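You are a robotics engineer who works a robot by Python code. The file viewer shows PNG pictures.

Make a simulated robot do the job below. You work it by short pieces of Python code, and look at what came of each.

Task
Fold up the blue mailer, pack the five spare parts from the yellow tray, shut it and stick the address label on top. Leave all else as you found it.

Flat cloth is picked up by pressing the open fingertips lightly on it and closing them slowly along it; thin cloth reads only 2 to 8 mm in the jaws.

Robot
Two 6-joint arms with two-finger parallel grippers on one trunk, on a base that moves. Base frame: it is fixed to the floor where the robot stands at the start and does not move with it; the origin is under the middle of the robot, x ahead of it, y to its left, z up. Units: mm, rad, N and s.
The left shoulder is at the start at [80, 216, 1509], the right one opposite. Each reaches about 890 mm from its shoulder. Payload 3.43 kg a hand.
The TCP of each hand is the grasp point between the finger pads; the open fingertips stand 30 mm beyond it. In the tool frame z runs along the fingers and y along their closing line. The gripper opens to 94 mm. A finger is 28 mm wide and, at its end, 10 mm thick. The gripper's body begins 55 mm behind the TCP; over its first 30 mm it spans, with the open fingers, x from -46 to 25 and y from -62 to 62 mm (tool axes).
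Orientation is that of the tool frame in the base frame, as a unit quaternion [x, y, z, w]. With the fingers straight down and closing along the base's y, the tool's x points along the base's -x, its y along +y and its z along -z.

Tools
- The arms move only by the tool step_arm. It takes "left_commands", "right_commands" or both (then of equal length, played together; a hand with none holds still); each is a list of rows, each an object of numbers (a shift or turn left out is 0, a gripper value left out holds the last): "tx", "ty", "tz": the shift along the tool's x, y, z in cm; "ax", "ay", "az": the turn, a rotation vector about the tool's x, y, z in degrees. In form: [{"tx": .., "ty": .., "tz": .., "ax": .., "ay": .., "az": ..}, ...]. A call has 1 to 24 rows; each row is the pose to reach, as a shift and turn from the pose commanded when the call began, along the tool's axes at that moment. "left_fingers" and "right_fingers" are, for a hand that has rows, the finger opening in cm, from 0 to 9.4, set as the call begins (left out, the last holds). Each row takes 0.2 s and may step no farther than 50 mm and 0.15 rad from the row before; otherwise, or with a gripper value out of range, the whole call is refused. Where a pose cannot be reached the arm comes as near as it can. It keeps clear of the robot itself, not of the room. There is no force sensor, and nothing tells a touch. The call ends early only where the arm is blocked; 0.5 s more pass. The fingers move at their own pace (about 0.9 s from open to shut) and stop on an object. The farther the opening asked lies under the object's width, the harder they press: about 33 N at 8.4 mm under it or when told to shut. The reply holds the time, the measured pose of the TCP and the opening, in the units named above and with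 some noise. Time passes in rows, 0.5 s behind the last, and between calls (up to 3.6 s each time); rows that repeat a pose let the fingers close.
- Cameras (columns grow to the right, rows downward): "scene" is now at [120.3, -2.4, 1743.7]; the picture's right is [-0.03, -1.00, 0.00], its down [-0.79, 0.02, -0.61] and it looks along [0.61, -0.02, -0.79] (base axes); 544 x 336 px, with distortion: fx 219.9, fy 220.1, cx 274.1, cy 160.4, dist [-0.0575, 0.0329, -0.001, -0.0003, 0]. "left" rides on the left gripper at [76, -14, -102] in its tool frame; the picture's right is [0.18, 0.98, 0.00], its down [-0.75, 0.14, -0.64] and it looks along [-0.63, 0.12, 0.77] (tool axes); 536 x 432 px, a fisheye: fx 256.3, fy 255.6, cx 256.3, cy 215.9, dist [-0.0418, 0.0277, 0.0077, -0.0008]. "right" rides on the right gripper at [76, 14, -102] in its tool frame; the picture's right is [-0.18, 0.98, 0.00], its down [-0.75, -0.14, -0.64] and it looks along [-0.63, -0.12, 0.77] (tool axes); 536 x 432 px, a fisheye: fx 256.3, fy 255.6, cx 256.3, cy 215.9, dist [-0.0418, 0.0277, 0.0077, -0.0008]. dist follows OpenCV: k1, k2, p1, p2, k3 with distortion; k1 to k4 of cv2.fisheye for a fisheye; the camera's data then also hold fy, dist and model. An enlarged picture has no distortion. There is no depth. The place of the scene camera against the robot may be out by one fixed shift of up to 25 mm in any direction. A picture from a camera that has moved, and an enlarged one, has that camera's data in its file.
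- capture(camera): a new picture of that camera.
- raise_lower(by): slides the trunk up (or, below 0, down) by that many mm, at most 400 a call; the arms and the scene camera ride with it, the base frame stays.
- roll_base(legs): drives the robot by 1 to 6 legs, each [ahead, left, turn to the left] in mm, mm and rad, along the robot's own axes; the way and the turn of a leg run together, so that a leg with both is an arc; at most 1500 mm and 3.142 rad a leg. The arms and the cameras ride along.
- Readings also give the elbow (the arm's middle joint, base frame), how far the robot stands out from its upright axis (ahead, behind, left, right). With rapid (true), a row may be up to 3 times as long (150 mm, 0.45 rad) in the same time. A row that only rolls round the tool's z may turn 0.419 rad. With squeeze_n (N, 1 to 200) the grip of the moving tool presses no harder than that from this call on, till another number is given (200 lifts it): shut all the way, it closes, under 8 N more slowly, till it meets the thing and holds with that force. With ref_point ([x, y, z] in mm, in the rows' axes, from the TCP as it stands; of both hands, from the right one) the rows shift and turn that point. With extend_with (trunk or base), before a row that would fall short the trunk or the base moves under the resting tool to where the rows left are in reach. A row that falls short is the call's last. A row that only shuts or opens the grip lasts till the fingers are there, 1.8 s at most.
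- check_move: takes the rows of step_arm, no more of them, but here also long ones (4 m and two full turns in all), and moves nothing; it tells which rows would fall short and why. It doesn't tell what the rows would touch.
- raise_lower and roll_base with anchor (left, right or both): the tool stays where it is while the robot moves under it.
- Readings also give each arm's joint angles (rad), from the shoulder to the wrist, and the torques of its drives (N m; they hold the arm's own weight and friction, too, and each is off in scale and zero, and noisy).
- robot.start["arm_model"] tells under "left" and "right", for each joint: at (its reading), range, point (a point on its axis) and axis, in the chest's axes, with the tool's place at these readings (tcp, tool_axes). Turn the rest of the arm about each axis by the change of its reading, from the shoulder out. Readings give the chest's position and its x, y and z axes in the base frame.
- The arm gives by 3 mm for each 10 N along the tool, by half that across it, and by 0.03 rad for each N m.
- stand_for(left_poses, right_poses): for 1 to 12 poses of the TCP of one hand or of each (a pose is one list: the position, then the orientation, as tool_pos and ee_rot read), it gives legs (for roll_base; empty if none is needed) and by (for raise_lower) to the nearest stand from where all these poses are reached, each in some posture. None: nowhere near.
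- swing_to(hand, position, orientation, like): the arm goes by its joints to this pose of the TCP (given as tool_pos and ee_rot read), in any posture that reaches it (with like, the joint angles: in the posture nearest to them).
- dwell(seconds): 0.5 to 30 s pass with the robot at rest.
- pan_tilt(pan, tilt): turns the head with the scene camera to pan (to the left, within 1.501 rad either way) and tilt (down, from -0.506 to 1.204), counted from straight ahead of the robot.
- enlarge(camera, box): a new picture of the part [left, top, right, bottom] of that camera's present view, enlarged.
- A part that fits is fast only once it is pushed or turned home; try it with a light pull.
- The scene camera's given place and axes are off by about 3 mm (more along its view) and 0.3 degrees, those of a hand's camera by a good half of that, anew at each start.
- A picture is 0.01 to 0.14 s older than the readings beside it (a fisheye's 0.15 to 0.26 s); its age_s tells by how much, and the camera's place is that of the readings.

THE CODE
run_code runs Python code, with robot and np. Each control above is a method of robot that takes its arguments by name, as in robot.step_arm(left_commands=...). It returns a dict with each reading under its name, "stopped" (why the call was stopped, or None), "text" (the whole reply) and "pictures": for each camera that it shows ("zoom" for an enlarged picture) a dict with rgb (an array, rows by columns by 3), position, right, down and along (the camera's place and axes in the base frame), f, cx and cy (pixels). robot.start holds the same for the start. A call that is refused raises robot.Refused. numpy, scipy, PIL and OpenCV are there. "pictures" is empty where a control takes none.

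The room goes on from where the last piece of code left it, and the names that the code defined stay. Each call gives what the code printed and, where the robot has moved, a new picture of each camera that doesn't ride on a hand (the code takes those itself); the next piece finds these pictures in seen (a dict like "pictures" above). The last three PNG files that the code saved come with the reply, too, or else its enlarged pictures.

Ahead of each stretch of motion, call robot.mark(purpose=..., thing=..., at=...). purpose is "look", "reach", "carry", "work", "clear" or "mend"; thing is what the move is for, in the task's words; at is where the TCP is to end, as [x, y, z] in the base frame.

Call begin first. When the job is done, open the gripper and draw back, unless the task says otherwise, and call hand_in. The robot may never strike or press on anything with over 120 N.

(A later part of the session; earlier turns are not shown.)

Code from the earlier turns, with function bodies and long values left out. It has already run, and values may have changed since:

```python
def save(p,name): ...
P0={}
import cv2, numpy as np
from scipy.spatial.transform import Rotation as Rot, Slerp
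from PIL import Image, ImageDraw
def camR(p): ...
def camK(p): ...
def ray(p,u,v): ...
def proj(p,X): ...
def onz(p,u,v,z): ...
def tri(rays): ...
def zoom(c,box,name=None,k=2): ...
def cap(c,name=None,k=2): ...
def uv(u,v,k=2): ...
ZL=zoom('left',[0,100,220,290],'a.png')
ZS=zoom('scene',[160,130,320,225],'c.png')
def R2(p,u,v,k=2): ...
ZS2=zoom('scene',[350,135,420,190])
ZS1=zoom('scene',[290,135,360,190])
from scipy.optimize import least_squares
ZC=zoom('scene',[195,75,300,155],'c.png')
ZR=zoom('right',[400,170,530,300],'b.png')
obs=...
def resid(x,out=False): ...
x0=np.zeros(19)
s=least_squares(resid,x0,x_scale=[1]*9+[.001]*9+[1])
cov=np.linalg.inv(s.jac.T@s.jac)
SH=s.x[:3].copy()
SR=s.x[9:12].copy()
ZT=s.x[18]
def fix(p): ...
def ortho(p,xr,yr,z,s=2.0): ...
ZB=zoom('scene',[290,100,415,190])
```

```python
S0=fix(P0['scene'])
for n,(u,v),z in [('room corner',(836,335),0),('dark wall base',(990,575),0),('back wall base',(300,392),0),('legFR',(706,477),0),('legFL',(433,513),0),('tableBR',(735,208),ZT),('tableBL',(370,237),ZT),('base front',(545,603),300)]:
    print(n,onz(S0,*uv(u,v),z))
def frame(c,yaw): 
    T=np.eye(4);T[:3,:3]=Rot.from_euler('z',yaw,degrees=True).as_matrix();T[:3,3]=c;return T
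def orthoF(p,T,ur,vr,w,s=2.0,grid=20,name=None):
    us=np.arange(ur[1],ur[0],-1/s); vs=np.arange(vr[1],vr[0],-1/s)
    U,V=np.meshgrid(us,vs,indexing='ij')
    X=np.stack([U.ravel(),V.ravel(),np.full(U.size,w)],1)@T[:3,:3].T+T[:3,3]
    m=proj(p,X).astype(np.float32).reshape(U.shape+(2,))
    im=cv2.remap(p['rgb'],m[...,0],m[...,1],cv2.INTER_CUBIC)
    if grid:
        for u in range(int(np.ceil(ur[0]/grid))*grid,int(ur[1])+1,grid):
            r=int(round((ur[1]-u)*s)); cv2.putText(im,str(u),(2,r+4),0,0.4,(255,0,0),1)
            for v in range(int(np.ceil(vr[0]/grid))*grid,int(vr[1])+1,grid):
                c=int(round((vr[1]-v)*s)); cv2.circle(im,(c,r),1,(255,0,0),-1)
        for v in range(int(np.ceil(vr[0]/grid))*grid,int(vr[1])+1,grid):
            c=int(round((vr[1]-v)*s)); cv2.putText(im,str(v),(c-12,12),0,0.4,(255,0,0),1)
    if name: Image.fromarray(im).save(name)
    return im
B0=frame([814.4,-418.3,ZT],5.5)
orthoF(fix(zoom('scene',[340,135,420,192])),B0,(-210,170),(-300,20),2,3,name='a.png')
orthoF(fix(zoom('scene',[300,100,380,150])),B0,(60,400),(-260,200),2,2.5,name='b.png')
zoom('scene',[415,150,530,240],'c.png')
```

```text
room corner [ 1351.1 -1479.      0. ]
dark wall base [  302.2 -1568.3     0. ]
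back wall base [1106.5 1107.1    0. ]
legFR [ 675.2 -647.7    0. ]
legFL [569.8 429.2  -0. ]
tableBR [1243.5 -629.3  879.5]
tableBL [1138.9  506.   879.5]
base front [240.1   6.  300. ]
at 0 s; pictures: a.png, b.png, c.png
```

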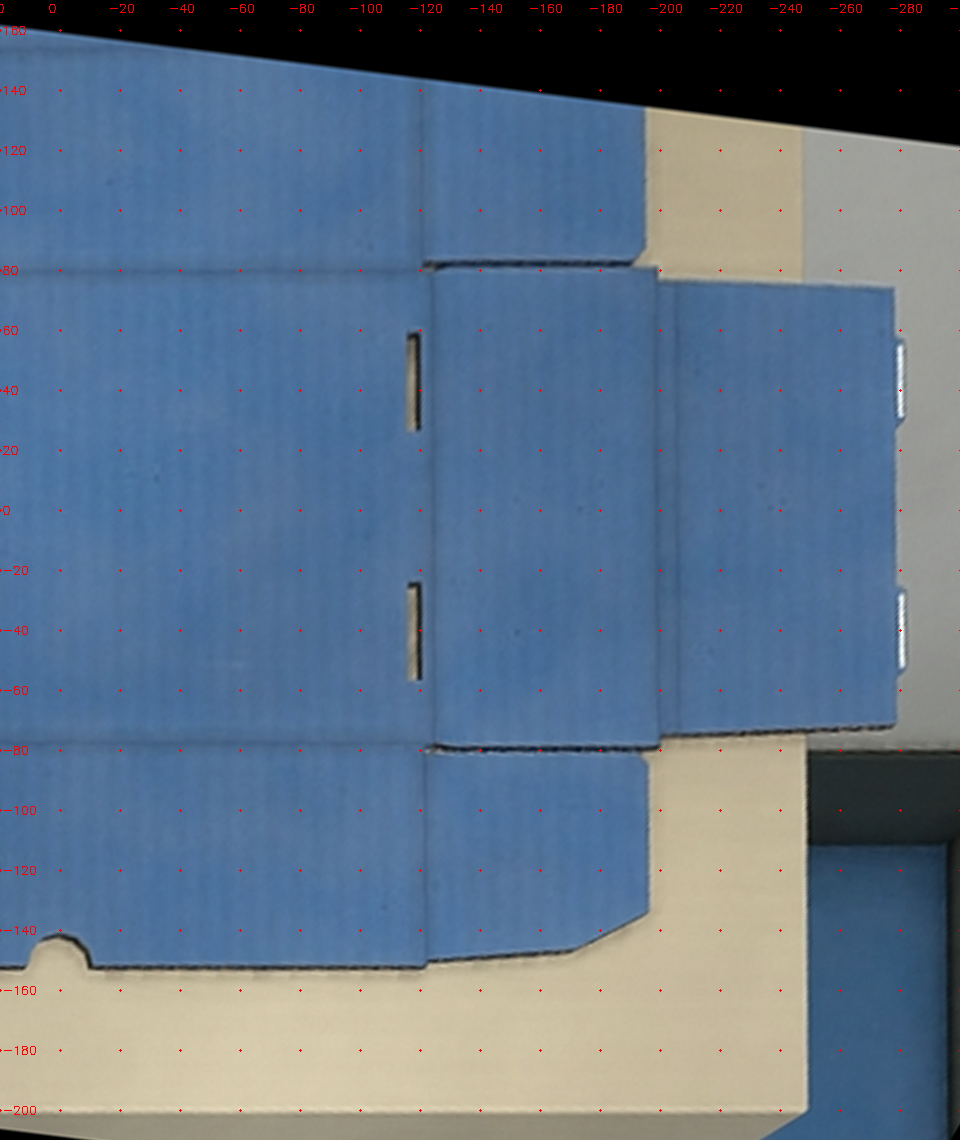

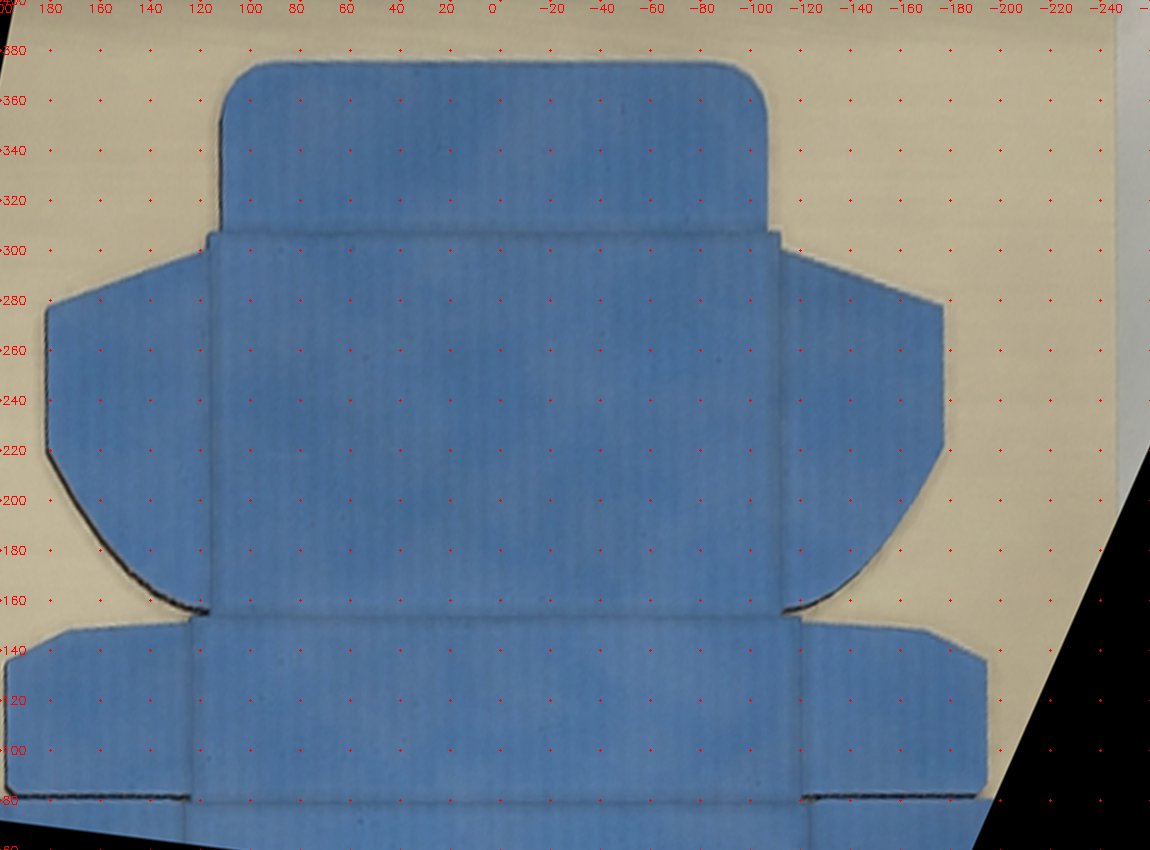

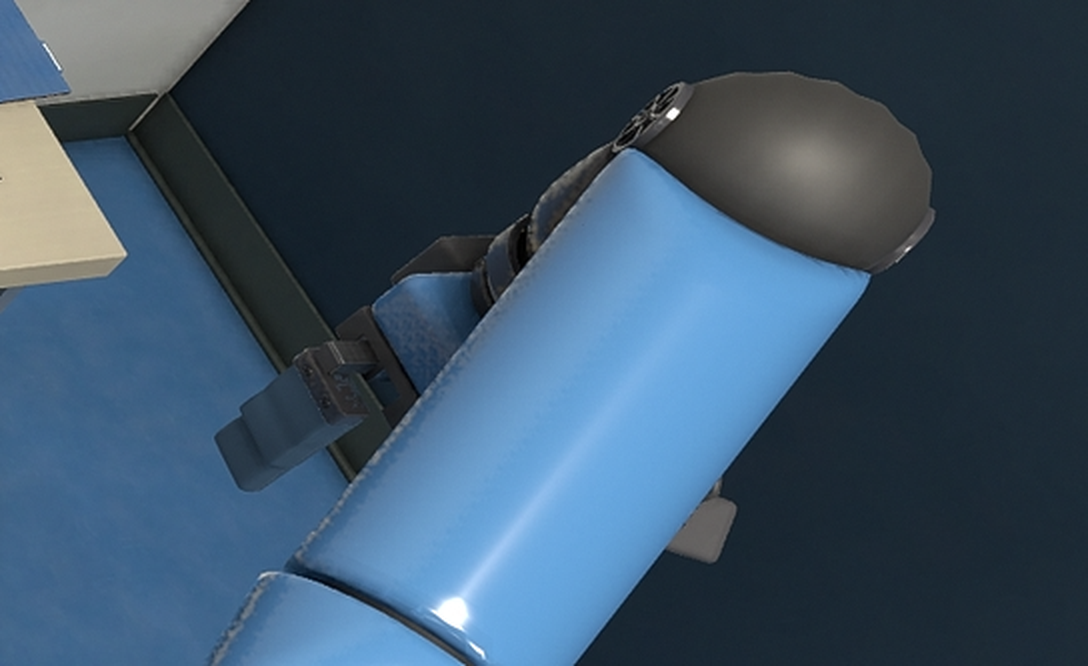

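```python
AM=robot.start['arm_model']
ST=dict(robot.start)
def upd(r):
    for k,v in r.items():
        if k not in('pictures',): ST[k]=v
    return r
def chestT(st=None):
    st=st or ST
    T=np.eye(4);T[:3,:3]=np.array(st['chest axes']).T;T[:3,3]=st['chest position'];return T
def rodr(a,t):
    K=np.array([[0,-a[2],a[1]],[a[2],0,-a[0]],[-a[1],a[0],0]]);return np.eye(3)+np.sin(t)*K+(1-np.cos(t))*K@K
JI=[0,1,3,4,5,6]
MD={}
for h in('left','right'):
    m=AM[h];T=np.eye(4);T[:3,:3]=Rot.from_matrix(np.array(m['tool_axes']).T).as_matrix();T[:3,3]=m['tcp']
    MD[h]=dict(at=np.array(m['at'])[JI],rng=np.array(m['range'])[JI],pt=np.array(m['point'])[JI],ax=np.array([np.array(m['axis'][j])/np.linalg.norm(m['axis'][j]) for j in JI]),T=T)
def fk(h,q):
    m=MD[h];R=np.eye(3);t=np.zeros(3);pts=[];axs=[]
    for j in range(6):
        pts.append(R@m['pt'][j]+t);axs.append(R@m['ax'][j])
        Rj=rodr(m['ax'][j],q[j]-m['at'][j]);t=t+R@(m['pt'][j]-Rj@m['pt'][j]);R=R@Rj
    T=np.eye(4);T[:3,:3]=R@m['T'][:3,:3];T[:3,3]=R@m['T'][:3,3]+t
    return T,np.array(pts),np.array(axs)
def ik(h,Tc,q0,n=40):
    q=np.array(q0,float)
    for i in range(n):
        T,p,a=fk(h,q)
        e=np.r_[(Tc[:3,3]-T[:3,3])/300,Rot.from_matrix(Tc[:3,:3]@T[:3,:3].T).as_rotvec()]
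        if np.abs(e).max()<2e-4:break
        J=np.vstack([np.cross(a,T[:3,3]-p).T/300,a.T])
        dq=np.linalg.solve(J.T@J+1e-4*np.eye(6),J.T@e);q+=dq*min(1,0.4/np.abs(dq).max())
    return q,np.abs(e).max()
def margin(h,q): 
    r=MD[h]['rng'];return np.minimum(q-r[:,0],r[:,1]-q)
def qnow(h): return np.array(ST[h+'_joint angles'])[JI]
def Tnow(h):
    T=np.eye(4);T[:3,:3]=Rot.from_quat(ST[h+'_ee_rot']).as_matrix();T[:3,3]=ST[h+'_tool_pos'];return T
def TT(p,z,x=None,y=None):
    z=np.array(z,float);z/=np.linalg.norm(z)
    if x is not None:
        x=np.array(x,float);x-=z*(x@z);x/=np.linalg.norm(x);y=np.cross(z,x)
    else:
        y=np.array(y,float);y-=z*(y@z);y/=np.linalg.norm(y);x=np.cross(y,z)
    T=np.eye(4);T[:3,:3]=np.stack([x,y,z],1);T[:3,3]=p;return T
def rotabout(axis,pt,deg):
    R=rodr(np.array(axis,float)/np.linalg.norm(axis),np.radians(deg));T=np.eye(4);T[:3,:3]=R;T[:3,3]=np.array(pt)-R@np.array(pt,float);return T
def tr(*p):
    T=np.eye(4);T[:3,3]=p;return T
inv=np.linalg.inv
def interp(A,B,s):
    T=np.eye(4);rv=Rot.from_matrix(A[:3,:3].T@B[:3,:3]).as_rotvec()
    T[:3,:3]=A[:3,:3]@Rot.from_rotvec(rv*s).as_matrix();T[:3,3]=A[:3,3]*(1-s)+B[:3,3]*s;return T
def dist(A,B): return np.linalg.norm(A[:3,3]-B[:3,3]),Rot.from_matrix(A[:3,:3].T@B[:3,:3]).magnitude()
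def dens(Ts,mm=40,rad=.14):
    out=[]
    for A,B in zip(Ts[:-1],Ts[1:]):
        d,a=dist(A,B);n=max(1,int(np.ceil(max(d/mm,a/rad)-1e-6)))
        out+=[interp(A,B,(i+1)/n) for i in range(n)]
    return out
def follow(h,Ts,C,q0):
    q=q0;out=[];Ci=inv(C);errs=[];els=[]
    for T in Ts:
        q,e=ik(h,Ci@T,q);out.append(q);errs.append(e);els.append((C@np.r_[fk(h,q)[1][2],1])[:3])
    out=np.array(out);mg=np.array([margin(h,q) for q in out])
    return out,max(errs),mg.min(0),np.array(els)
# blank geometry (box frame: u to the lid, v left, w up)
UB,VS,VE,HW,TH=78.5,125.,122.,74.,2.5
WH=TH/2
def wallframe(fb,lr,ang,ear=0):
    # fb=+1 back,-1 front; lr=+1 left,-1 right. returns origin at ear hinge foot, e (out along ear), h (up the wall), n (inner face)
    a=np.radians(ang);hv=np.array([fb*np.cos(a),0,np.sin(a)]);n=np.array([-fb*np.sin(a),0,np.cos(a)]);e=np.array([0,lr,0.])
    b=np.radians(ear);e,n=e*np.cos(b)+n*np.sin(b),n*np.cos(b)-e*np.sin(b)
    return np.array([fb*UB,lr*VE,WH]),e,hv,n
def eargrip(fb,lr,ang,ear,al,et=50,ht=35,cam=1,off=0):
    o,e,hv,n=wallframe(fb,lr,ang,ear);a=np.radians(al)
    z=-e*np.cos(a)-hv*np.sin(a);x=cam*(hv*np.cos(a)-e*np.sin(a))
    return TT(o+e*et+hv*ht-30*z+n*off,z,x=x)
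B0=frame([815.3,-417.2,ZT],5.6)
B1=B0@tr(-70,-90,0)
print(fk('right',qnow('right'))[0][:3,3]+ST['chest position'],ST['right_tool_pos'])
def standC(u,v,yaw,z,B=B0):
    T=B@frame([u,v,0],yaw);T[2,3]=z;return T
def seqR(cam,alb=25,alf=30):
    g=TT([0,-285,WH],[0,1,0],x=[cam,0,0])
    s=[B0@tr(0,-50,0)@g,B0@g,B1@g,B1@tr(0,-50,0)@g,B1@eargrip(1,-1,0,0,alb,et=100,cam=cam)]
    s+=[B1@eargrip(1,-1,a,0,alb,cam=cam) for a in (0,30,60,90,110,130,90)]
    s+=[B1@eargrip(1,-1,90,b,al,cam=cam) for b,al in((30,40),(60,55),(90,70),(120,80))]
    return dens(s)
def seqF(cam,alf=30):
    s=[B1@eargrip(-1,-1,0,0,alf,et=100,cam=cam)]+[B1@eargrip(-1,-1,a,0,alf,cam=cam) for a in (0,30,60,90,110,130,90)]
    s+=[B1@eargrip(-1,-1,90,b,al,cam=cam) for b,al in((30,50),(60,70),(90,85),(120,90))]
    return dens(s)
def seeds(h,T,C):
    sol=[]
    for q4 in(-2,-.7,.7,2):
      for q5 in(-1.2,1.2):
        for q6 in(-2,0,2):
            q,e=ik(h,inv(C)@T,[0,.6,1.2,q4,q5,q6])
            q[3:]=(q[3:]+np.pi)%(2*np.pi)-np.pi
            if e<1e-3 and margin(h,q).min()>0 and not any(np.abs(q-s).max()<.05 for s in sol): sol.append(q)
    return sol
np.set_printoptions(precision=2)
for (u,v,yaw,z) in [(-470,-130,0,1380),(-470,-200,10,1350),(-500,-200,10,1300)]:
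    C=standC(u,v,yaw,z)
    for nm,f in(('back',seqR),('front',seqF)):
      for cam in(1,-1):
        S=f(cam)
        for q0 in seeds('right',S[0],C):
            qs,e,mg,el=follow('right',S,C,q0)
            print((u,v,yaw,z),nm,cam,'q0',q0,'err %.3f'%e,'mg',mg,'elz %.0f'%el[:,2].min())
```

```text
[ 422.5 -598.8 1096.1] [423.2, -597.6, 1096.2]
(-470, -130, 0, 1380) back 1 q0 [ 0.41  0.34  0.79  1.39 -1.94  2.66] err 0.230 mg [ 1.14  0.87  0.2   1.44 -0.31 -1.1 ] elz 1016
(-470, -130, 0, 1380) back 1 q0 [ 0.41  0.34  0.79 -1.75  1.94 -0.48] err 0.230 mg [ 1.14  0.87  0.2  -0.46 -0.31  0.66] elz 1016
(-470, -130, 0, 1380) back -1 q0 [ 0.41  0.34  0.79  1.39 -1.94 -0.48] err 0.230 mg [ 1.14  0.87  0.2   1.44 -0.31  0.66] elz 1016
(-470, -130, 0, 1380) back -1 q0 [ 0.41  0.34  0.79 -1.76  1.94  2.66] err 0.230 mg [ 1.14  0.87  0.2  -0.46 -0.31 -1.1 ] elz 1016
(-470, -200, 10, 1350) back 1 q0 [ 0.49  0.1   1.22  1.49 -1.88  2.88] err 0.035 mg [ 1.01  0.82 -0.2   1.35 -0.22 -1.24] elz 986
(-470, -200, 10, 1350) back 1 q0 [ 0.49  0.1   1.23 -1.65  1.88 -0.26] err 0.035 mg [ 1.01  0.82 -0.2  -0.51 -0.22  0.79] elz 986
(-470, -200, 10, 1350) back -1 q0 [ 0.49  0.1   1.22  1.49 -1.88 -0.26] err 0.035 mg [ 1.01  0.37 -1.96 -2.48 -0.22 -1.15] elz 988
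(-470, -200, 10, 1350) back -1 q0 [ 0.49  0.1   1.22 -1.65  1.88  2.88] err 0.035 mg [ 1.01  0.37 -1.96  0.66 -0.22  0.11] elz 988
(-500, -200, 10, 1300) back 1 q0 [ 0.47  0.14  1.33 -1.6   1.86 -0.1 ] err 0.004 mg [ 1.06  0.24 -2.01  0.31 -0.2  -1.56] elz 939
(-500, -200, 10, 1300) back -1 q0 [ 0.47  0.14  1.33  1.54 -1.86 -0.1 ] err 0.005 mg [ 1.06  0.24 -2.01 -2.83 -0.2  -1.56] elz 939
(-500, -200, 10, 1300) front 1 q0 [ 1.01 -0.62  1.98  1.5  -1.88 -0.22] err 0.000 mg [ 0.86  0.47  0.22  1.33 -0.48  0.55] elz 936
(-500, -200, 10, 1300) front 1 q0 [ 1.01 -0.62  1.98 -1.64  1.88  2.92] err 0.000 mg [ 0.86  0.47  0.22 -0.28 -0.48 -2.59] elz 936
(-500, -200, 10, 1300) front -1 q0 [ 1.01 -0.62  1.98  1.5  -1.88  2.92] err 0.000 mg [ 0.86  0.47  0.22  1.33 -0.48 -2.59] elz 936
(-500, -200, 10, 1300) front -1 q0 [ 1.01 -0.62  1.98 -1.64  1.88 -0.22] err 0.000 mg [ 0.86  0.47  0.22 -0.28 -0.48  0.55] elz 936
at 0 s; pictures: none, as the robot has not moved
```

```python
def mkB1(uc,vc,th): return B0@frame([uc,vc,0],-th)
def flapgrip(az=70,cam=1):
    a=np.radians(az);z=np.array([np.cos(a),np.sin(a),0]);tip=np.array([-5,-260,WH])
    return TT(tip-30*z,z,x=cam*np.array([z[1],-z[0],0]))
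def seqR(B1,cam,alb=20):
    g=flapgrip(72,cam)
    s=[B0@g@tr(0,0,-50),B0@g,B1@g,B1@g@tr(0,0,-45),B1@eargrip(1,-1,0,0,alb,et=140,cam=cam)]
    s+=[B1@eargrip(1,-1,a,0,alb,cam=cam) for a in (0,30,60,90,110,130,90)]
    s+=[B1@eargrip(1,-1,90,b,al,cam=cam) for b,al in((30,35),(60,50),(90,60),(120,60))]
    return dens(s)
def seqF(B1,cam,alf=45):
    s=[B1@eargrip(-1,-1,0,0,alf,et=100,ht=90,cam=cam)]+[B1@eargrip(-1,-1,a,0,alf,et=48,ht=45,cam=cam) for a in (0,30,60,90,110,130,90)]
    s+=[B1@eargrip(-1,-1,90,b,al,et=48,ht=45,cam=cam) for b,al in((30,65),(60,85),(90,90),(120,90))]
    return dens(s)
for (u,v,z,uc,vc,th) in [(-540,-100,1400,-70,-60,25),(-540,-100,1400,-70,-50,35),(-540,-140,1380,-70,-55,30)]:
    C=standC(u,v,0,z);B1=mkB1(uc,vc,th)
    for nm,f in(('back',seqR),('front',seqF)):
      for cam in(1,-1):
        S=f(B1,cam)
        for q0 in seeds('right',S[0],C):
            qs,e,mg,el=follow('right',S,C,q0)
            print((u,v,z,th),nm,cam,'q0',q0,'qe',qs[-1],'err %.3f'%e,'mg',mg,'elz %.0f'%el[:,2].min())
```

```text
(-540, -100, 1400, 25) back 1 q0 [ 0.47  0.38  0.64  1.49 -1.71  2.59] qe [-0.67  1.57 -1.33  5.15 -0.58 -0.44] err 0.005 mg [ 0.73  0.59 -1.78 -2.28  0.02  0.25] elz 1036
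(-540, -100, 1400, 25) back 1 q0 [ 0.47  0.38  0.64 -1.65  1.71 -0.55] qe [-0.67  0.15  1.77 -3.7   1.9   1.44] err 0.005 mg [ 0.73  0.73  0.3  -0.83  0.01  0.66] elz 1036
(-540, -100, 1400, 25) back -1 q0 [ 0.47  0.38  0.64  1.49 -1.71 -0.55] qe [-0.67  1.57 -1.33  5.15 -0.58 -3.58] err 0.005 mg [ 0.73  0.59 -1.78 -2.28  0.02 -1.04] elz 1036
(-540, -100, 1400, 25) back -1 q0 [ 0.47  0.38  0.64 -1.65  1.71  2.59] qe [-0.67  1.57 -1.33  2.    0.58 -0.44] err 0.005 mg [ 0.73  0.59 -1.78  0.86  0.02  0.25] elz 1036
(-540, -100, 1400, 25) front 1 q0 [ 0.91 -0.89  1.61  1.8  -1.37 -0.87] qe [ 2.62 -1.89  1.98 -0.   -0.09 -2.7 ] err 0.000 mg [-1.51 -0.74  0.25  1.06 -0.04  0.3 ] elz 1143
(-540, -100, 1400, 25) front 1 q0 [ 0.91 -0.89  1.61 -1.34  1.37  2.27] qe [ 2.62 -1.89  1.98 -3.14  0.09  0.44] err 0.000 mg [-1.51 -0.74  0.25 -2.03 -0.04 -0.68] elz 1143
(-540, -100, 1400, 25) front -1 q0 [ 0.91 -0.89  1.61  1.8  -1.37  2.27] qe [ 2.62 -1.89  1.98 -0.   -0.09  0.44] err 0.000 mg [-1.51 -0.74  0.25  1.06 -0.04 -0.68] elz 1143
(-540, -100, 1400, 25) front -1 q0 [ 0.91 -0.89  1.61 -1.34  1.37 -0.87] qe [ 2.62 -1.89  1.98 -3.14  0.09 -2.7 ] err 0.000 mg [-1.51 -0.74  0.25 -2.03 -0.04  0.3 ] elz 1143
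(-540, -100, 1400, 35) back 1 q0 [ 0.47  0.38  0.64  1.49 -1.71  2.59] qe [-0.71  0.19  1.72 -0.56 -2.    4.78] err 0.000 mg [ 0.42  0.6   0.36  1.27 -0.02 -1.78] elz 1036
(-540, -100, 1400, 35) back 1 q0 [ 0.47  0.38  0.64 -1.65  1.71 -0.55] qe [-0.71  0.19  1.72 -3.7   2.    1.64] err 0.000 mg [ 0.41  0.6   0.36 -0.84 -0.02  0.66] elz 1036
(-540, -100, 1400, 35) back -1 q0 [ 0.47  0.38  0.64  1.49 -1.71 -0.55] qe [-0.71  0.19  1.72 -0.56 -2.    1.64] err 0.000 mg [ 0.42  0.6   0.36  1.27 -0.02  0.66] elz 1036
(-540, -100, 1400, 35) back -1 q0 [ 0.47  0.38  0.64 -1.65  1.71  2.59] qe [-0.71  0.19  1.72 -3.7   2.    4.78] err 0.000 mg [ 0.41  0.6   0.36 -0.84 -0.02 -1.78] elz 1036
(-540, -140, 1380, 30) back 1 q0 [ 0.38  0.25  0.92  1.54 -1.64  2.74] qe [-0.76  0.25  1.69 -0.57 -2.01  4.72] err 0.000 mg [ 0.71  0.61  0.34  1.24 -0.   -1.72] elz 1016
(-540, -140, 1380, 30) back 1 q0 [ 0.38  0.25  0.92 -1.6   1.64 -0.4 ] qe [-0.76  0.25  1.69 -3.71  2.01  1.58] err 0.000 mg [ 0.71  0.6   0.34 -0.85 -0.    0.76] elz 1016
(-540, -140, 1380, 30) back -1 q0 [ 0.38  0.25  0.92  1.54 -1.64 -0.4 ] qe [-0.76  0.25  1.69 -0.57 -2.01  1.58] err 0.000 mg [ 0.71  0.61  0.34  1.24 -0.    0.76] elz 1016
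(-540, -140, 1380, 30) back -1 q0 [ 0.38  0.25  0.92 -1.6   1.64  2.74] qe [-0.76  0.25  1.69 -3.71  2.01  4.72] err 0.000 mg [ 0.71  0.61  0.34 -0.85 -0.   -1.72] elz 1016
at 0 s; pictures: none, as the robot has not moved
```

```python
def seqA(B1,alf,alb,az=78):
    g=flapgrip(az,-1)
    s=[B0@g@tr(0,0,-50),B0@g,B1@g,B1@g@tr(0,0,-40),B1@eargrip(-1,-1,0,0,alf,et=190,ht=50,cam=1),B1@eargrip(-1,-1,0,0,alf,et=110,ht=45,cam=1)]
    s+=[B1@eargrip(-1,-1,a,0,alf,et=52,ht=42,cam=1) for a in (0,30,60,90,110,135,90)]
    s+=[B1@eargrip(-1,-1,90,0,alf,et=110,ht=60,cam=1),B1@tr(0,0,30)@flapgrip(90,-1)@tr(0,0,-60),B1@eargrip(1,-1,0,0,alb,et=180,ht=45,cam=-1)]
    s+=[B1@eargrip(1,-1,a,0,alb,et=52,ht=40,cam=-1) for a in (0,30,60,90,110,135,90)]
    return dens(s,60,.25)
res=[]
for u in(-540,-580):
 for v in(-120,-180):
  for z in(1280,1320):
   for th,vc in((5,-82),(12,-68)):
    for alf,alb in((15,5),):
        C=standC(u,v,0,z);B1=mkB1(-60,vc,th);S=seqA(B1,alf,alb)
        q0,e=ik('right',inv(C)@S[0],[.45,.2,1.,1.5,-1.7,-.4])
        qs,e,mg,el=follow('right',S,C,q0)
        elT=(el-B0[:3,3])@B0[:3,:3]
        print((u,v,z,th),'err %.3f'%e,'mg',mg,'elbow low',elT[elT[:,2].argmin()].round(),'q0max %.2f'%qs[:,0].max())
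```

```text
(-540, -120, 1280, 5) err 0.057 mg [ 0.85  0.8  -0.11  1.28 -0.23  0.49] elbow low [-463. -332.   36.] q0max 1.02
(-540, -120, 1280, 12) err 0.000 mg [ 0.73  0.63  0.37  1.24 -0.23  0.45] elbow low [-461. -335.   36.] q0max 1.13
(-540, -120, 1320, 5) err 0.149 mg [ 0.85  0.82 -0.91  1.32 -0.23 -0.58] elbow low [-460. -336.   76.] q0max 1.02
(-540, -120, 1320, 12) err 0.000 mg [ 0.73  0.65  0.44  1.31 -0.22  0.58] elbow low [-461. -335.   76.] q0max 1.13
(-540, -180, 1280, 5) err 0.000 mg [ 0.97  0.72  0.43  1.26 -0.11  0.46] elbow low [-458. -396.   36.] q0max 0.90
(-540, -180, 1280, 12) err 0.000 mg [ 0.87  0.57  0.33  1.25 -0.09  0.43] elbow low [-460. -396.   36.] q0max 1.00
(-540, -180, 1320, 5) err 0.058 mg [ 0.97  0.74 -0.98  1.29 -0.11 -0.63] elbow low [-462. -394.   76.] q0max 0.90
(-540, -180, 1320, 12) err 0.000 mg [ 0.87  0.59  0.45  1.22 -0.08  0.55] elbow low [-462. -395.   76.] q0max 1.00
(-580, -120, 1280, 5) err 0.146 mg [ 0.95  0.89 -0.19  1.29 -0.13  0.51] elbow low [-506. -330.   37.] q0max 0.92
(-580, -120, 1280, 12) err 0.000 mg [ 0.87  0.73  0.4   1.26 -0.09  0.46] elbow low [-504. -334.   36.] q0max 0.99
(-580, -120, 1320, 5) err 0.213 mg [ 0.95  0.91  0.21  1.32 -0.13  0.54] elbow low [-501. -335.   76.] q0max 0.92
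(-580, -120, 1320, 12) err 0.057 mg [ 0.87  0.75 -0.18  1.29 -0.08  0.59] elbow low [-500. -336.   76.] q0max 0.99
(-580, -180, 1280, 5) err 0.075 mg [ 1.08  0.81 -0.97  1.28 -0.03 -0.53] elbow low [-494. -397.   37.] q0max 0.79
(-580, -180, 1280, 12) err 0.000 mg [1.03 0.68 0.41 1.26 0.06 0.43] elbow low [-500. -396.   36.] q0max 0.84
(-580, -180, 1320, 5) err 0.170 mg [ 1.08  0.84  0.24  1.28 -0.03  0.57] elbow low [-500. -396.   76.] q0max 0.79
(-580, -180, 1320, 12) err 0.000 mg [1.03 0.7  0.33 1.23 0.06 0.56] elbow low [-500. -396.   76.] q0max 0.84
at 0 s; pictures: none, as the robot has not moved
```

```python
CMD={}
def sync(h=None):
    for k in ([h] if h else ['left','right']): CMD[k]=Tnow(k)
def rows(h,Ts):
    A=CMD[h];out=[]
    for T in Ts:
        D=inv(A)@T;rv=np.degrees(Rot.from_matrix(D[:3,:3]).as_rotvec())
        out.append(dict(tx=D[0,3]/10,ty=D[1,3]/10,tz=D[2,3]/10,ax=rv[0],ay=rv[1],az=rv[2]))
    return [{k:float(v) for k,v in r.items()} for r in out]
def chk(h,Ts,C=None,q0=None,verbose=True):
    qs,e,mg,el=follow(h,Ts,chestT() if C is None else C,qnow(h) if q0 is None else q0)
    if verbose: print(h,'n',len(Ts),'err %.3f'%e,'mg',mg,'qend',qs[-1],'elbow z %.0f'%el[:,2].min(),'maxdq %.2f'%(np.abs(np.diff(qs,axis=0)).max() if len(qs)>1 else 0))
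    return qs[-1],(e<2e-3 and mg.min()>0.0)
def move(left=None,right=None,lf=None,rf=None,**kw):
    n=max(len(left or []),len(right or []))
    seq={h:(list(s)+[s[-1]]*(n-len(s))) for h,s in(('left',left),('right',right)) if s}
    nch=int(np.ceil(n/24));sz=int(np.ceil(n/nch))
    for i in range(0,n,sz):
        a=dict(kw)
        for h,s in seq.items():
            a[h+'_commands']=rows(h,s[i:i+sz])
        if lf is not None and i==0:a['left_fingers']=lf/10
        if rf is not None and i==0:a['right_fingers']=rf/10
        r=upd(robot.step_arm(**a))
        for h,s in seq.items(): CMD[h]=s[i:i+sz][-1]
        if r['stopped']:
            print('STOPPED',r['stopped']);print(r['text'])
            for h in seq: sync(h)
            return r
    for h in seq:
        M=Tnow(h);print(h,'t',r['clock'],'pos',M[:3,3],'dev',M[:3,3]-CMD[h][:3,3],'rot %.3f'%dist(M,CMD[h])[1],'grip',r[h+'_grip_width'])
    return r
def path(Ts,mm=42,rad=.125,blend=30,ease=True,n=None):
    # flowing path through the poses Ts (first = start), corners rounded over +-blend mm, evenly timed with gentle ends
    fine=[Ts[0]]+dens(Ts,2,.007)
    P=np.array([T[:3,3] for T in fine]);Q=Rot.from_matrix([T[:3,:3] for T in fine]).as_quat()
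    for i in range(1,len(Q)):
        if Q[i]@Q[i-1]<0:Q[i]=-Q[i]
    X=np.c_[P,Q];k=int(blend/2);N=len(X);Y=X.copy()
    for i in range(N):
        j=min(k,i,N-1-i);Y[i]=X[i-j:i+j+1].mean(0)
    Rr=Rot.from_quat(Y[:,3:])
    c=np.r_[0,np.cumsum(np.maximum(np.linalg.norm(np.diff(Y[:,:3],axis=0),axis=1)/mm,(Rr[:-1].inv()*Rr[1:]).magnitude()/rad)+1e-9)]
    if n is None: n=max(1,int(np.ceil(c[-1]+(1.0 if ease and c[-1]>1.5 else 0))))
    w=np.ones(n)
    if ease and n>=3:w[0]=.6;w[-1]=.45
    s=np.cumsum(w)/w.sum()*c[-1];out=[]
    for t in s:
        y=np.array([np.interp(t,c,Y[:,j]) for j in range(7)]);T=np.eye(4);T[:3,3]=y[:3];T[:3,:3]=Rot.from_quat(y[3:]).as_matrix();out.append(T)
    return out
def mark(purpose,thing,T): robot.mark(purpose=purpose,thing=thing,at=[float(x) for x in (T[:3,3] if np.ndim(T)==2 else T)])
C=standC(-580,-180,0,1315);B1=mkB1(-60,-64,14)
for alf,alb in((22,5),(22,10)):
    S=seqA(B1,alf,alb);q0,e=ik('right',inv(C)@S[0],[.45,.2,1.,1.5,-1.7,-.4]);chk('right',S,C,q0)
tgt=C[:2,3];th=np.radians(5.6)
leg=rodr([0,0,1],-th/2)[:2,:2]@tgt
print(tgt,leg)
mark('reach','blue mailer',B0@flapgrip(78,-1))
r=upd(robot.roll_base(legs=[[float(leg[0]),float(leg[1]),float(th)]]));print(r['text']);sync()
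```

```text
right n 60 err 0.000 mg [0.96 0.58 0.39 1.13 0.08 0.48] qend [ 0.2   0.2   1.41  1.48 -1.53 -1.53] elbow z 951 maxdq 0.42
right n 60 err 0.000 mg [0.96 0.58 0.39 1.13 0.08 0.48] qend [ 0.19  0.19  1.48  1.39 -1.54 -1.46] elbow z 951 maxdq 0.55
[ 255.63 -652.94] [ 223.43 -664.65]
clock: 4.1
left_tool_pos: [683.5, -76.5, 1104.1]
left_ee_rot: [-0.051, 0.999, 0.0, 0.0]
left_grip_width: 94.3
left_joint angles: [0.661, 0.511, 0.0, 1.489, 0.0, -2.0, -0.661]
left_joint torques: [0.03, 17.45, 0.29, 6.19, 0.08, -0.06, -0.29]
left_elbow: [461.7, -288.7, 1210.7]
right_tool_pos: [739.2, -1206.0, 1097.4]
right_ee_rot: [-0.053, 0.999, -0.001, 0.0]
right_grip_width: 93.9
right_joint angles: [0.838, 0.506, 0.0, 1.473, 0.0, -1.977, -0.838]
right_joint torques: [-0.52, 19.05, -0.11, 7.08, 0.15, -0.07, -0.13]
right_elbow: [516.8, -1003.1, 1209.2]
trunk travel left (down, up): [-840.0, 0.0]
robot x, y, heading: [257.8, -658.4, 0.106]
stands out: [540.0, 346.0, 595.0, 659.0]
chest position: [255.6, -656.1, 1508.3]
chest axes: [[0.9945, 0.1045, 0.0002], [-0.1045, 0.9945, -0.0013], [-0.0003, 0.0013, 1.0]]
head pan, tilt: [-0.026, 0.915]
at 4 s; pictures: scene
```

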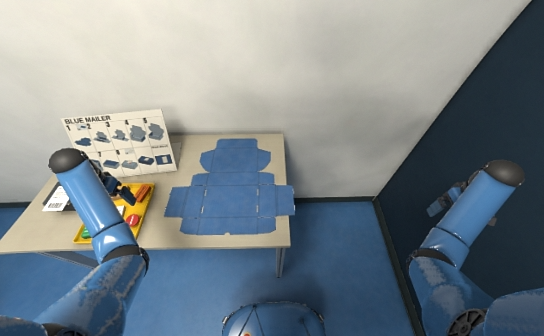

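```python
PL1=cap('left','a.png')
ZB1=zoom('scene',[160,165,300,250])
orthoF(fix(ZB1),B0,(-210,170),(-300,300),2,1.8,name='b.png')
orthoF(PL1,B0,(-210,170),(-100,500),2,1.8,name='c.png')
```

```text
at 4 s; pictures: a.png, b.png, c.png
```

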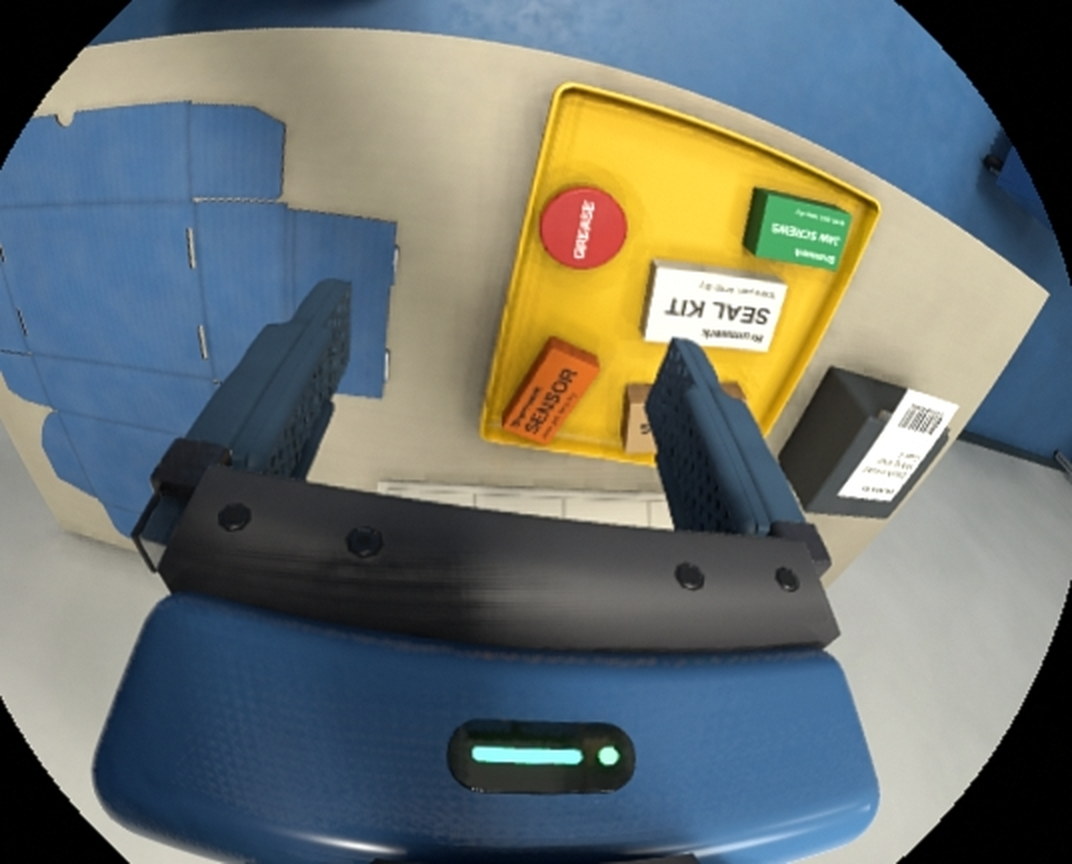

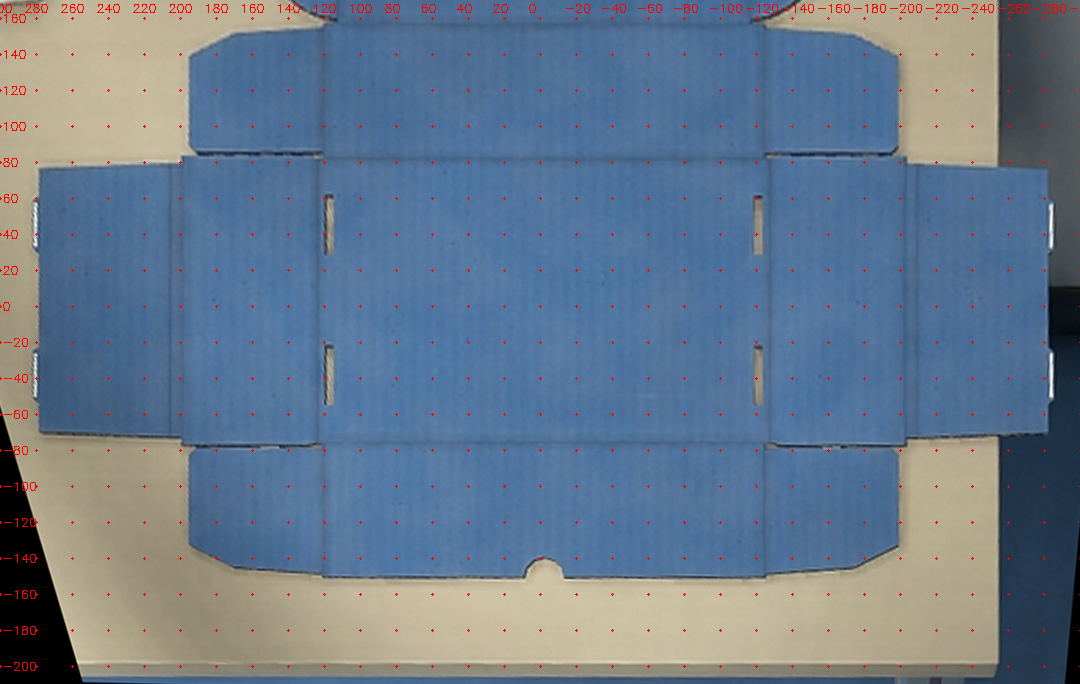

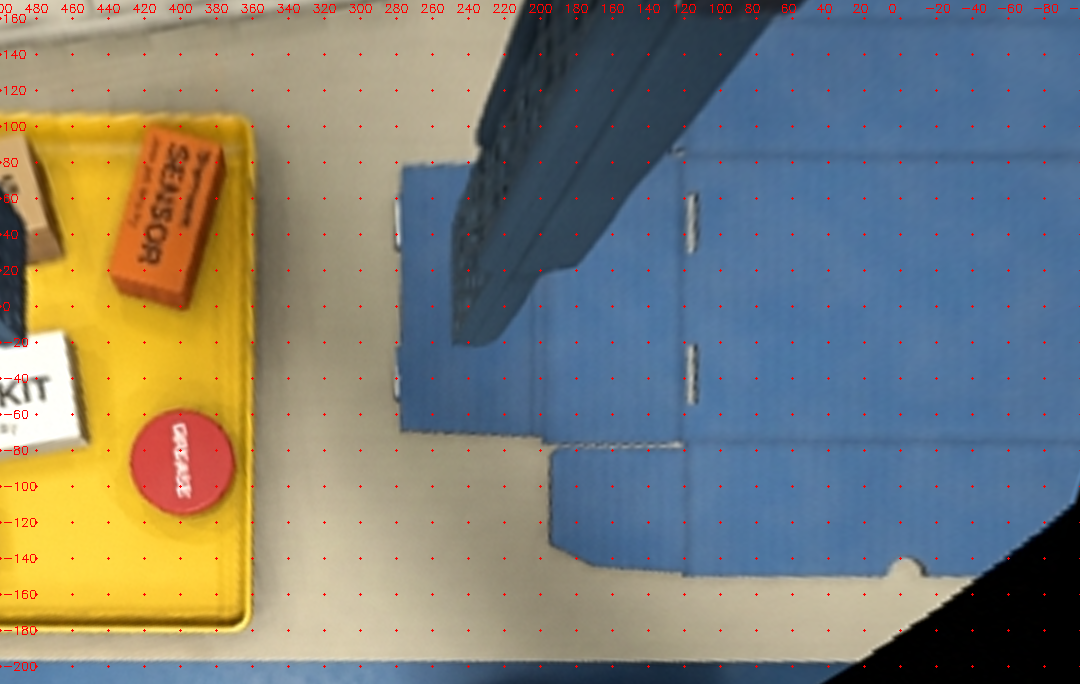

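```python
ZLtray=zoom('left',[230,30,450,240]); ZLdisp=zoom('left',[380,170,490,270]); ZLbl=zoom('left',[60,40,220,210])
TAB=B0.copy()
B0=TAB@tr(3.2,-2.2,0)
DZ=193
def flapgrip(az=78,cam=-1):
    a=np.radians(az);z=np.array([np.cos(a),np.sin(a),0]);tip=np.array([-3,-259.5,WH])
    return TT(tip-30*z,z,x=cam*np.array([z[1],-z[0],0]))
pre=B0@flapgrip()@tr(0,0,-55)
Cn=chestT()
Lp=TT((Cn@np.array([500,470,0,1.]))[:3],Cn[:3,:3]@np.array([.72,0,-.7]),x=Cn[:3,:3]@np.array([-.7,0,-.72]));Lp[2,3]=1025+DZ
pR=path([CMD['right'],tr(0,0,DZ)@pre]);pL=path([CMD['left'],Lp],n=len(pR))
_,ok1=chk('right',pR);_,ok2=chk('left',pL);print(ok1,ok2)
if ok1 and ok2:
    mark('reach','blue mailer',B0@flapgrip())
    move(left=pL,right=pR,rf=30)
    r=upd(robot.raise_lower(by=-DZ));print(r['text']);sync()
    PR=cap('right','a.png')
```

```text
right n 14 err 0.000 mg [ 1.04  1.5   0.94  1.32 -0.14  2.21] qend [ 0.33  0.36  0.98  1.55 -1.68 -0.23] elbow z 1180 maxdq 0.13
left n 14 err 0.000 mg [1.12 1.39 0.46 2.35 0.01 2.34] qend [ 0.75  0.24  2.11  0.51 -1.69 -0.51] elbow z 1165 maxdq 0.07
False True
at 4 s; pictures: 029_zoom.png, 030_zoom.png, 031_zoom.png
```

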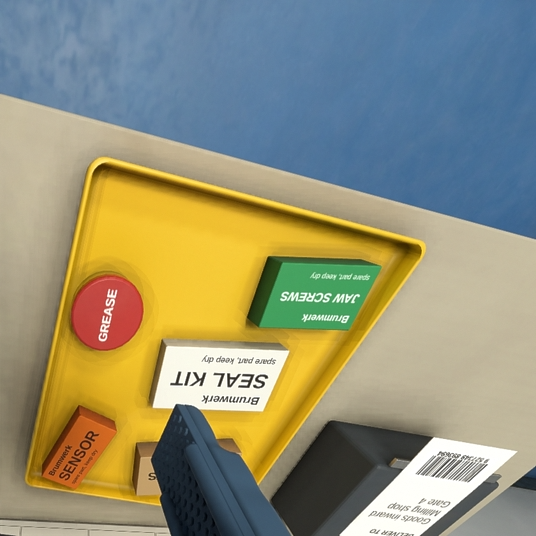

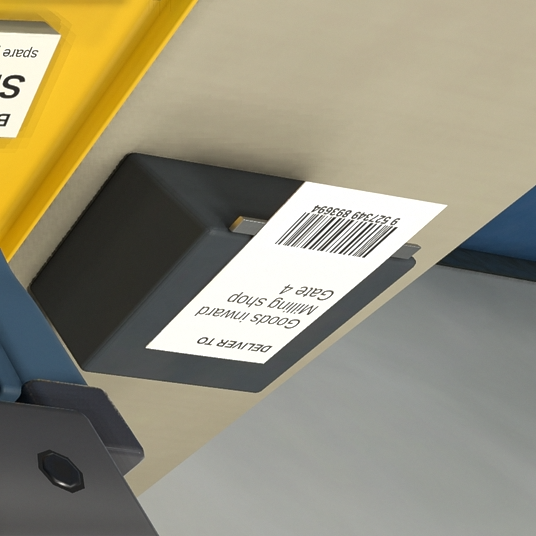

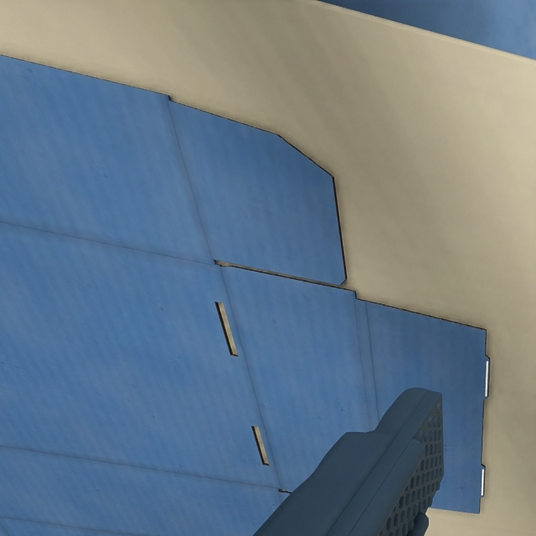

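```python
def jway(h,Te,qseed=None,T0=None,q0=None,n=20,C=None):
    C=chestT() if C is None else C
    T0=CMD[h] if T0 is None else T0
    q0=ik(h,inv(C)@T0,qnow(h) if q0 is None else q0)[0]
    if qseed is None: qseed=follow(h,dens([T0,Te]),C,q0)[0][-1]
    q1,e=ik(h,inv(C)@Te,qseed)
    return [T0]+[C@fk(h,q0+(q1-q0)*s)[0] for s in np.linspace(0,1,n)[1:-1]]+[Te]
pR=path(jway('right',tr(0,0,DZ)@pre),blend=2);pL=path(jway('left',Lp),blend=2,n=len(pR))
_,ok1=chk('right',pR);_,ok2=chk('left',pL);print(ok1,ok2,min(T[2,3] for T in pR))
if ok1 and ok2:
    mark('reach','blue mailer',B0@flapgrip())
    move(left=pL,right=pR,rf=30)
    r=upd(robot.raise_lower(by=-DZ));print(r['text']);sync()
    PR=cap('right','a.png')
```

```text
right n 15 err 0.000 mg [1.05 1.51 0.94 1.32 0.04 2.19] qend [ 0.33  0.36  0.98  1.55 -1.68 -0.23] elbow z 1183 maxdq 0.12
left n 15 err 0.000 mg [1.12 1.39 0.45 2.35 0.02 2.34] qend [ 0.75  0.24  2.11  0.51 -1.69 -0.51] elbow z 1165 maxdq 0.05
True True 1040.828130420353
left t 7.5 pos [ 705.3 -139.6 1219.1] dev [ 1.56 -3.16  1.1 ] rot 0.005 grip 94.3
right t 7.5 pos [ 832.9 -763.9 1073. ] dev [ 1.34 -1.8  -0.72] rot 0.003 grip 29.9
clock: 10.4
left_tool_pos: [703.4, -139.6, 1025.8]
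left_ee_rot: [-0.05, 0.92, 0.018, 0.389]
left_grip_width: 94.3
left_joint angles: [0.75, 0.234, 0.0, 2.112, 0.517, -1.686, -0.508]
left_joint torques: [0.16, 11.31, 0.29, 5.68, 0.42, 0.75, -0.29]
left_elbow: [392.1, -346.5, 973.3]
right_tool_pos: [833.2, -764.9, 880.1]
right_ee_rot: [0.039, 0.705, 0.707, 0.04]
right_grip_width: 29.9
right_joint angles: [0.332, 0.367, 0.0, 0.962, 1.545, -1.682, -0.244]
right_joint torques: [-1.0, 16.63, -0.03, 5.72, 1.42, -0.27, -0.09]
right_elbow: [516.6, -899.1, 994.7]
trunk travel left (down, up): [-647.0, 193.0]
robot x, y, heading: [257.9, -658.6, 0.106]
stands out: [595.0, 346.0, 532.0, 414.0]
chest position: [256.4, -657.8, 1317.2]
chest axes: [[0.9945, 0.1043, 0.0001], [-0.1043, 0.9945, 0.0001], [-0.0001, -0.0001, 1.0]]
head pan, tilt: [-0.026, 0.915]
at 10 s; pictures: scene, a.png
```

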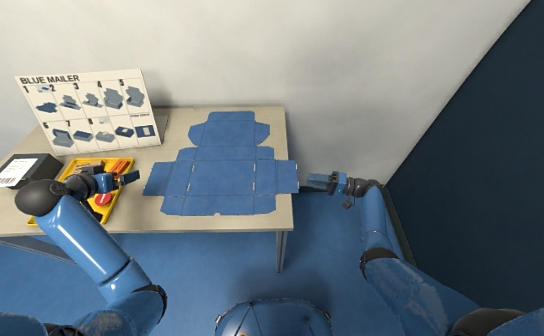

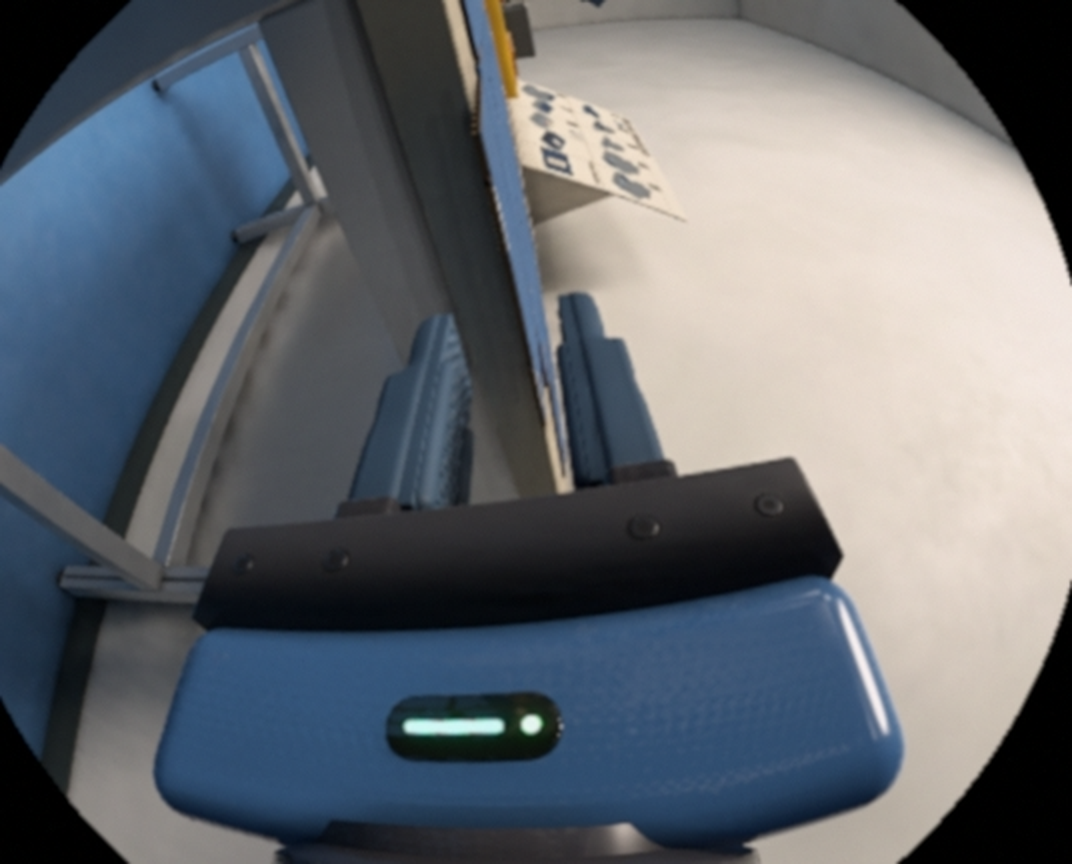

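```python
def draw(p,polys,name,k=2,col=(255,0,0)):
    h,w=p['rgb'].shape[:2];im=np.array(Image.fromarray(p['rgb']).resize((k*w,k*h),Image.LANCZOS))
    for P in polys:
        P=np.array(P,float)
        if len(P)>1: P=np.concatenate([np.linspace(a,b,12) for a,b in zip(P[:-1],P[1:])])
        fr=((P-p['position'])@p['along'])>5
        q=(proj(p,P)+.5)*k-.5
        for i in range(len(q)):
            if fr[i] and np.abs(q[i]).max()<5000: cv2.circle(im,(int(round(q[i,0])),int(round(q[i,1]))),1,col,-1)
    Image.fromarray(im).save(name)
def W(B,pts): return np.atleast_2d(np.array(pts,float))@B[:3,:3].T+B[:3,3]
Z=zoom('right',[215,40,315,230],'a.png')
print(Z['position'])
ZB2=zoom('scene',[140,135,310,235])
orthoF(fix(ZB2),B0,(-210,170),(-400,300),2,1.6,name='b.png')
zoom('scene',[290,150,400,225],'c.png')
```

```text
[ 746.2 -857.7  895.4]
at 10 s; pictures: a.png, b.png, c.png
```

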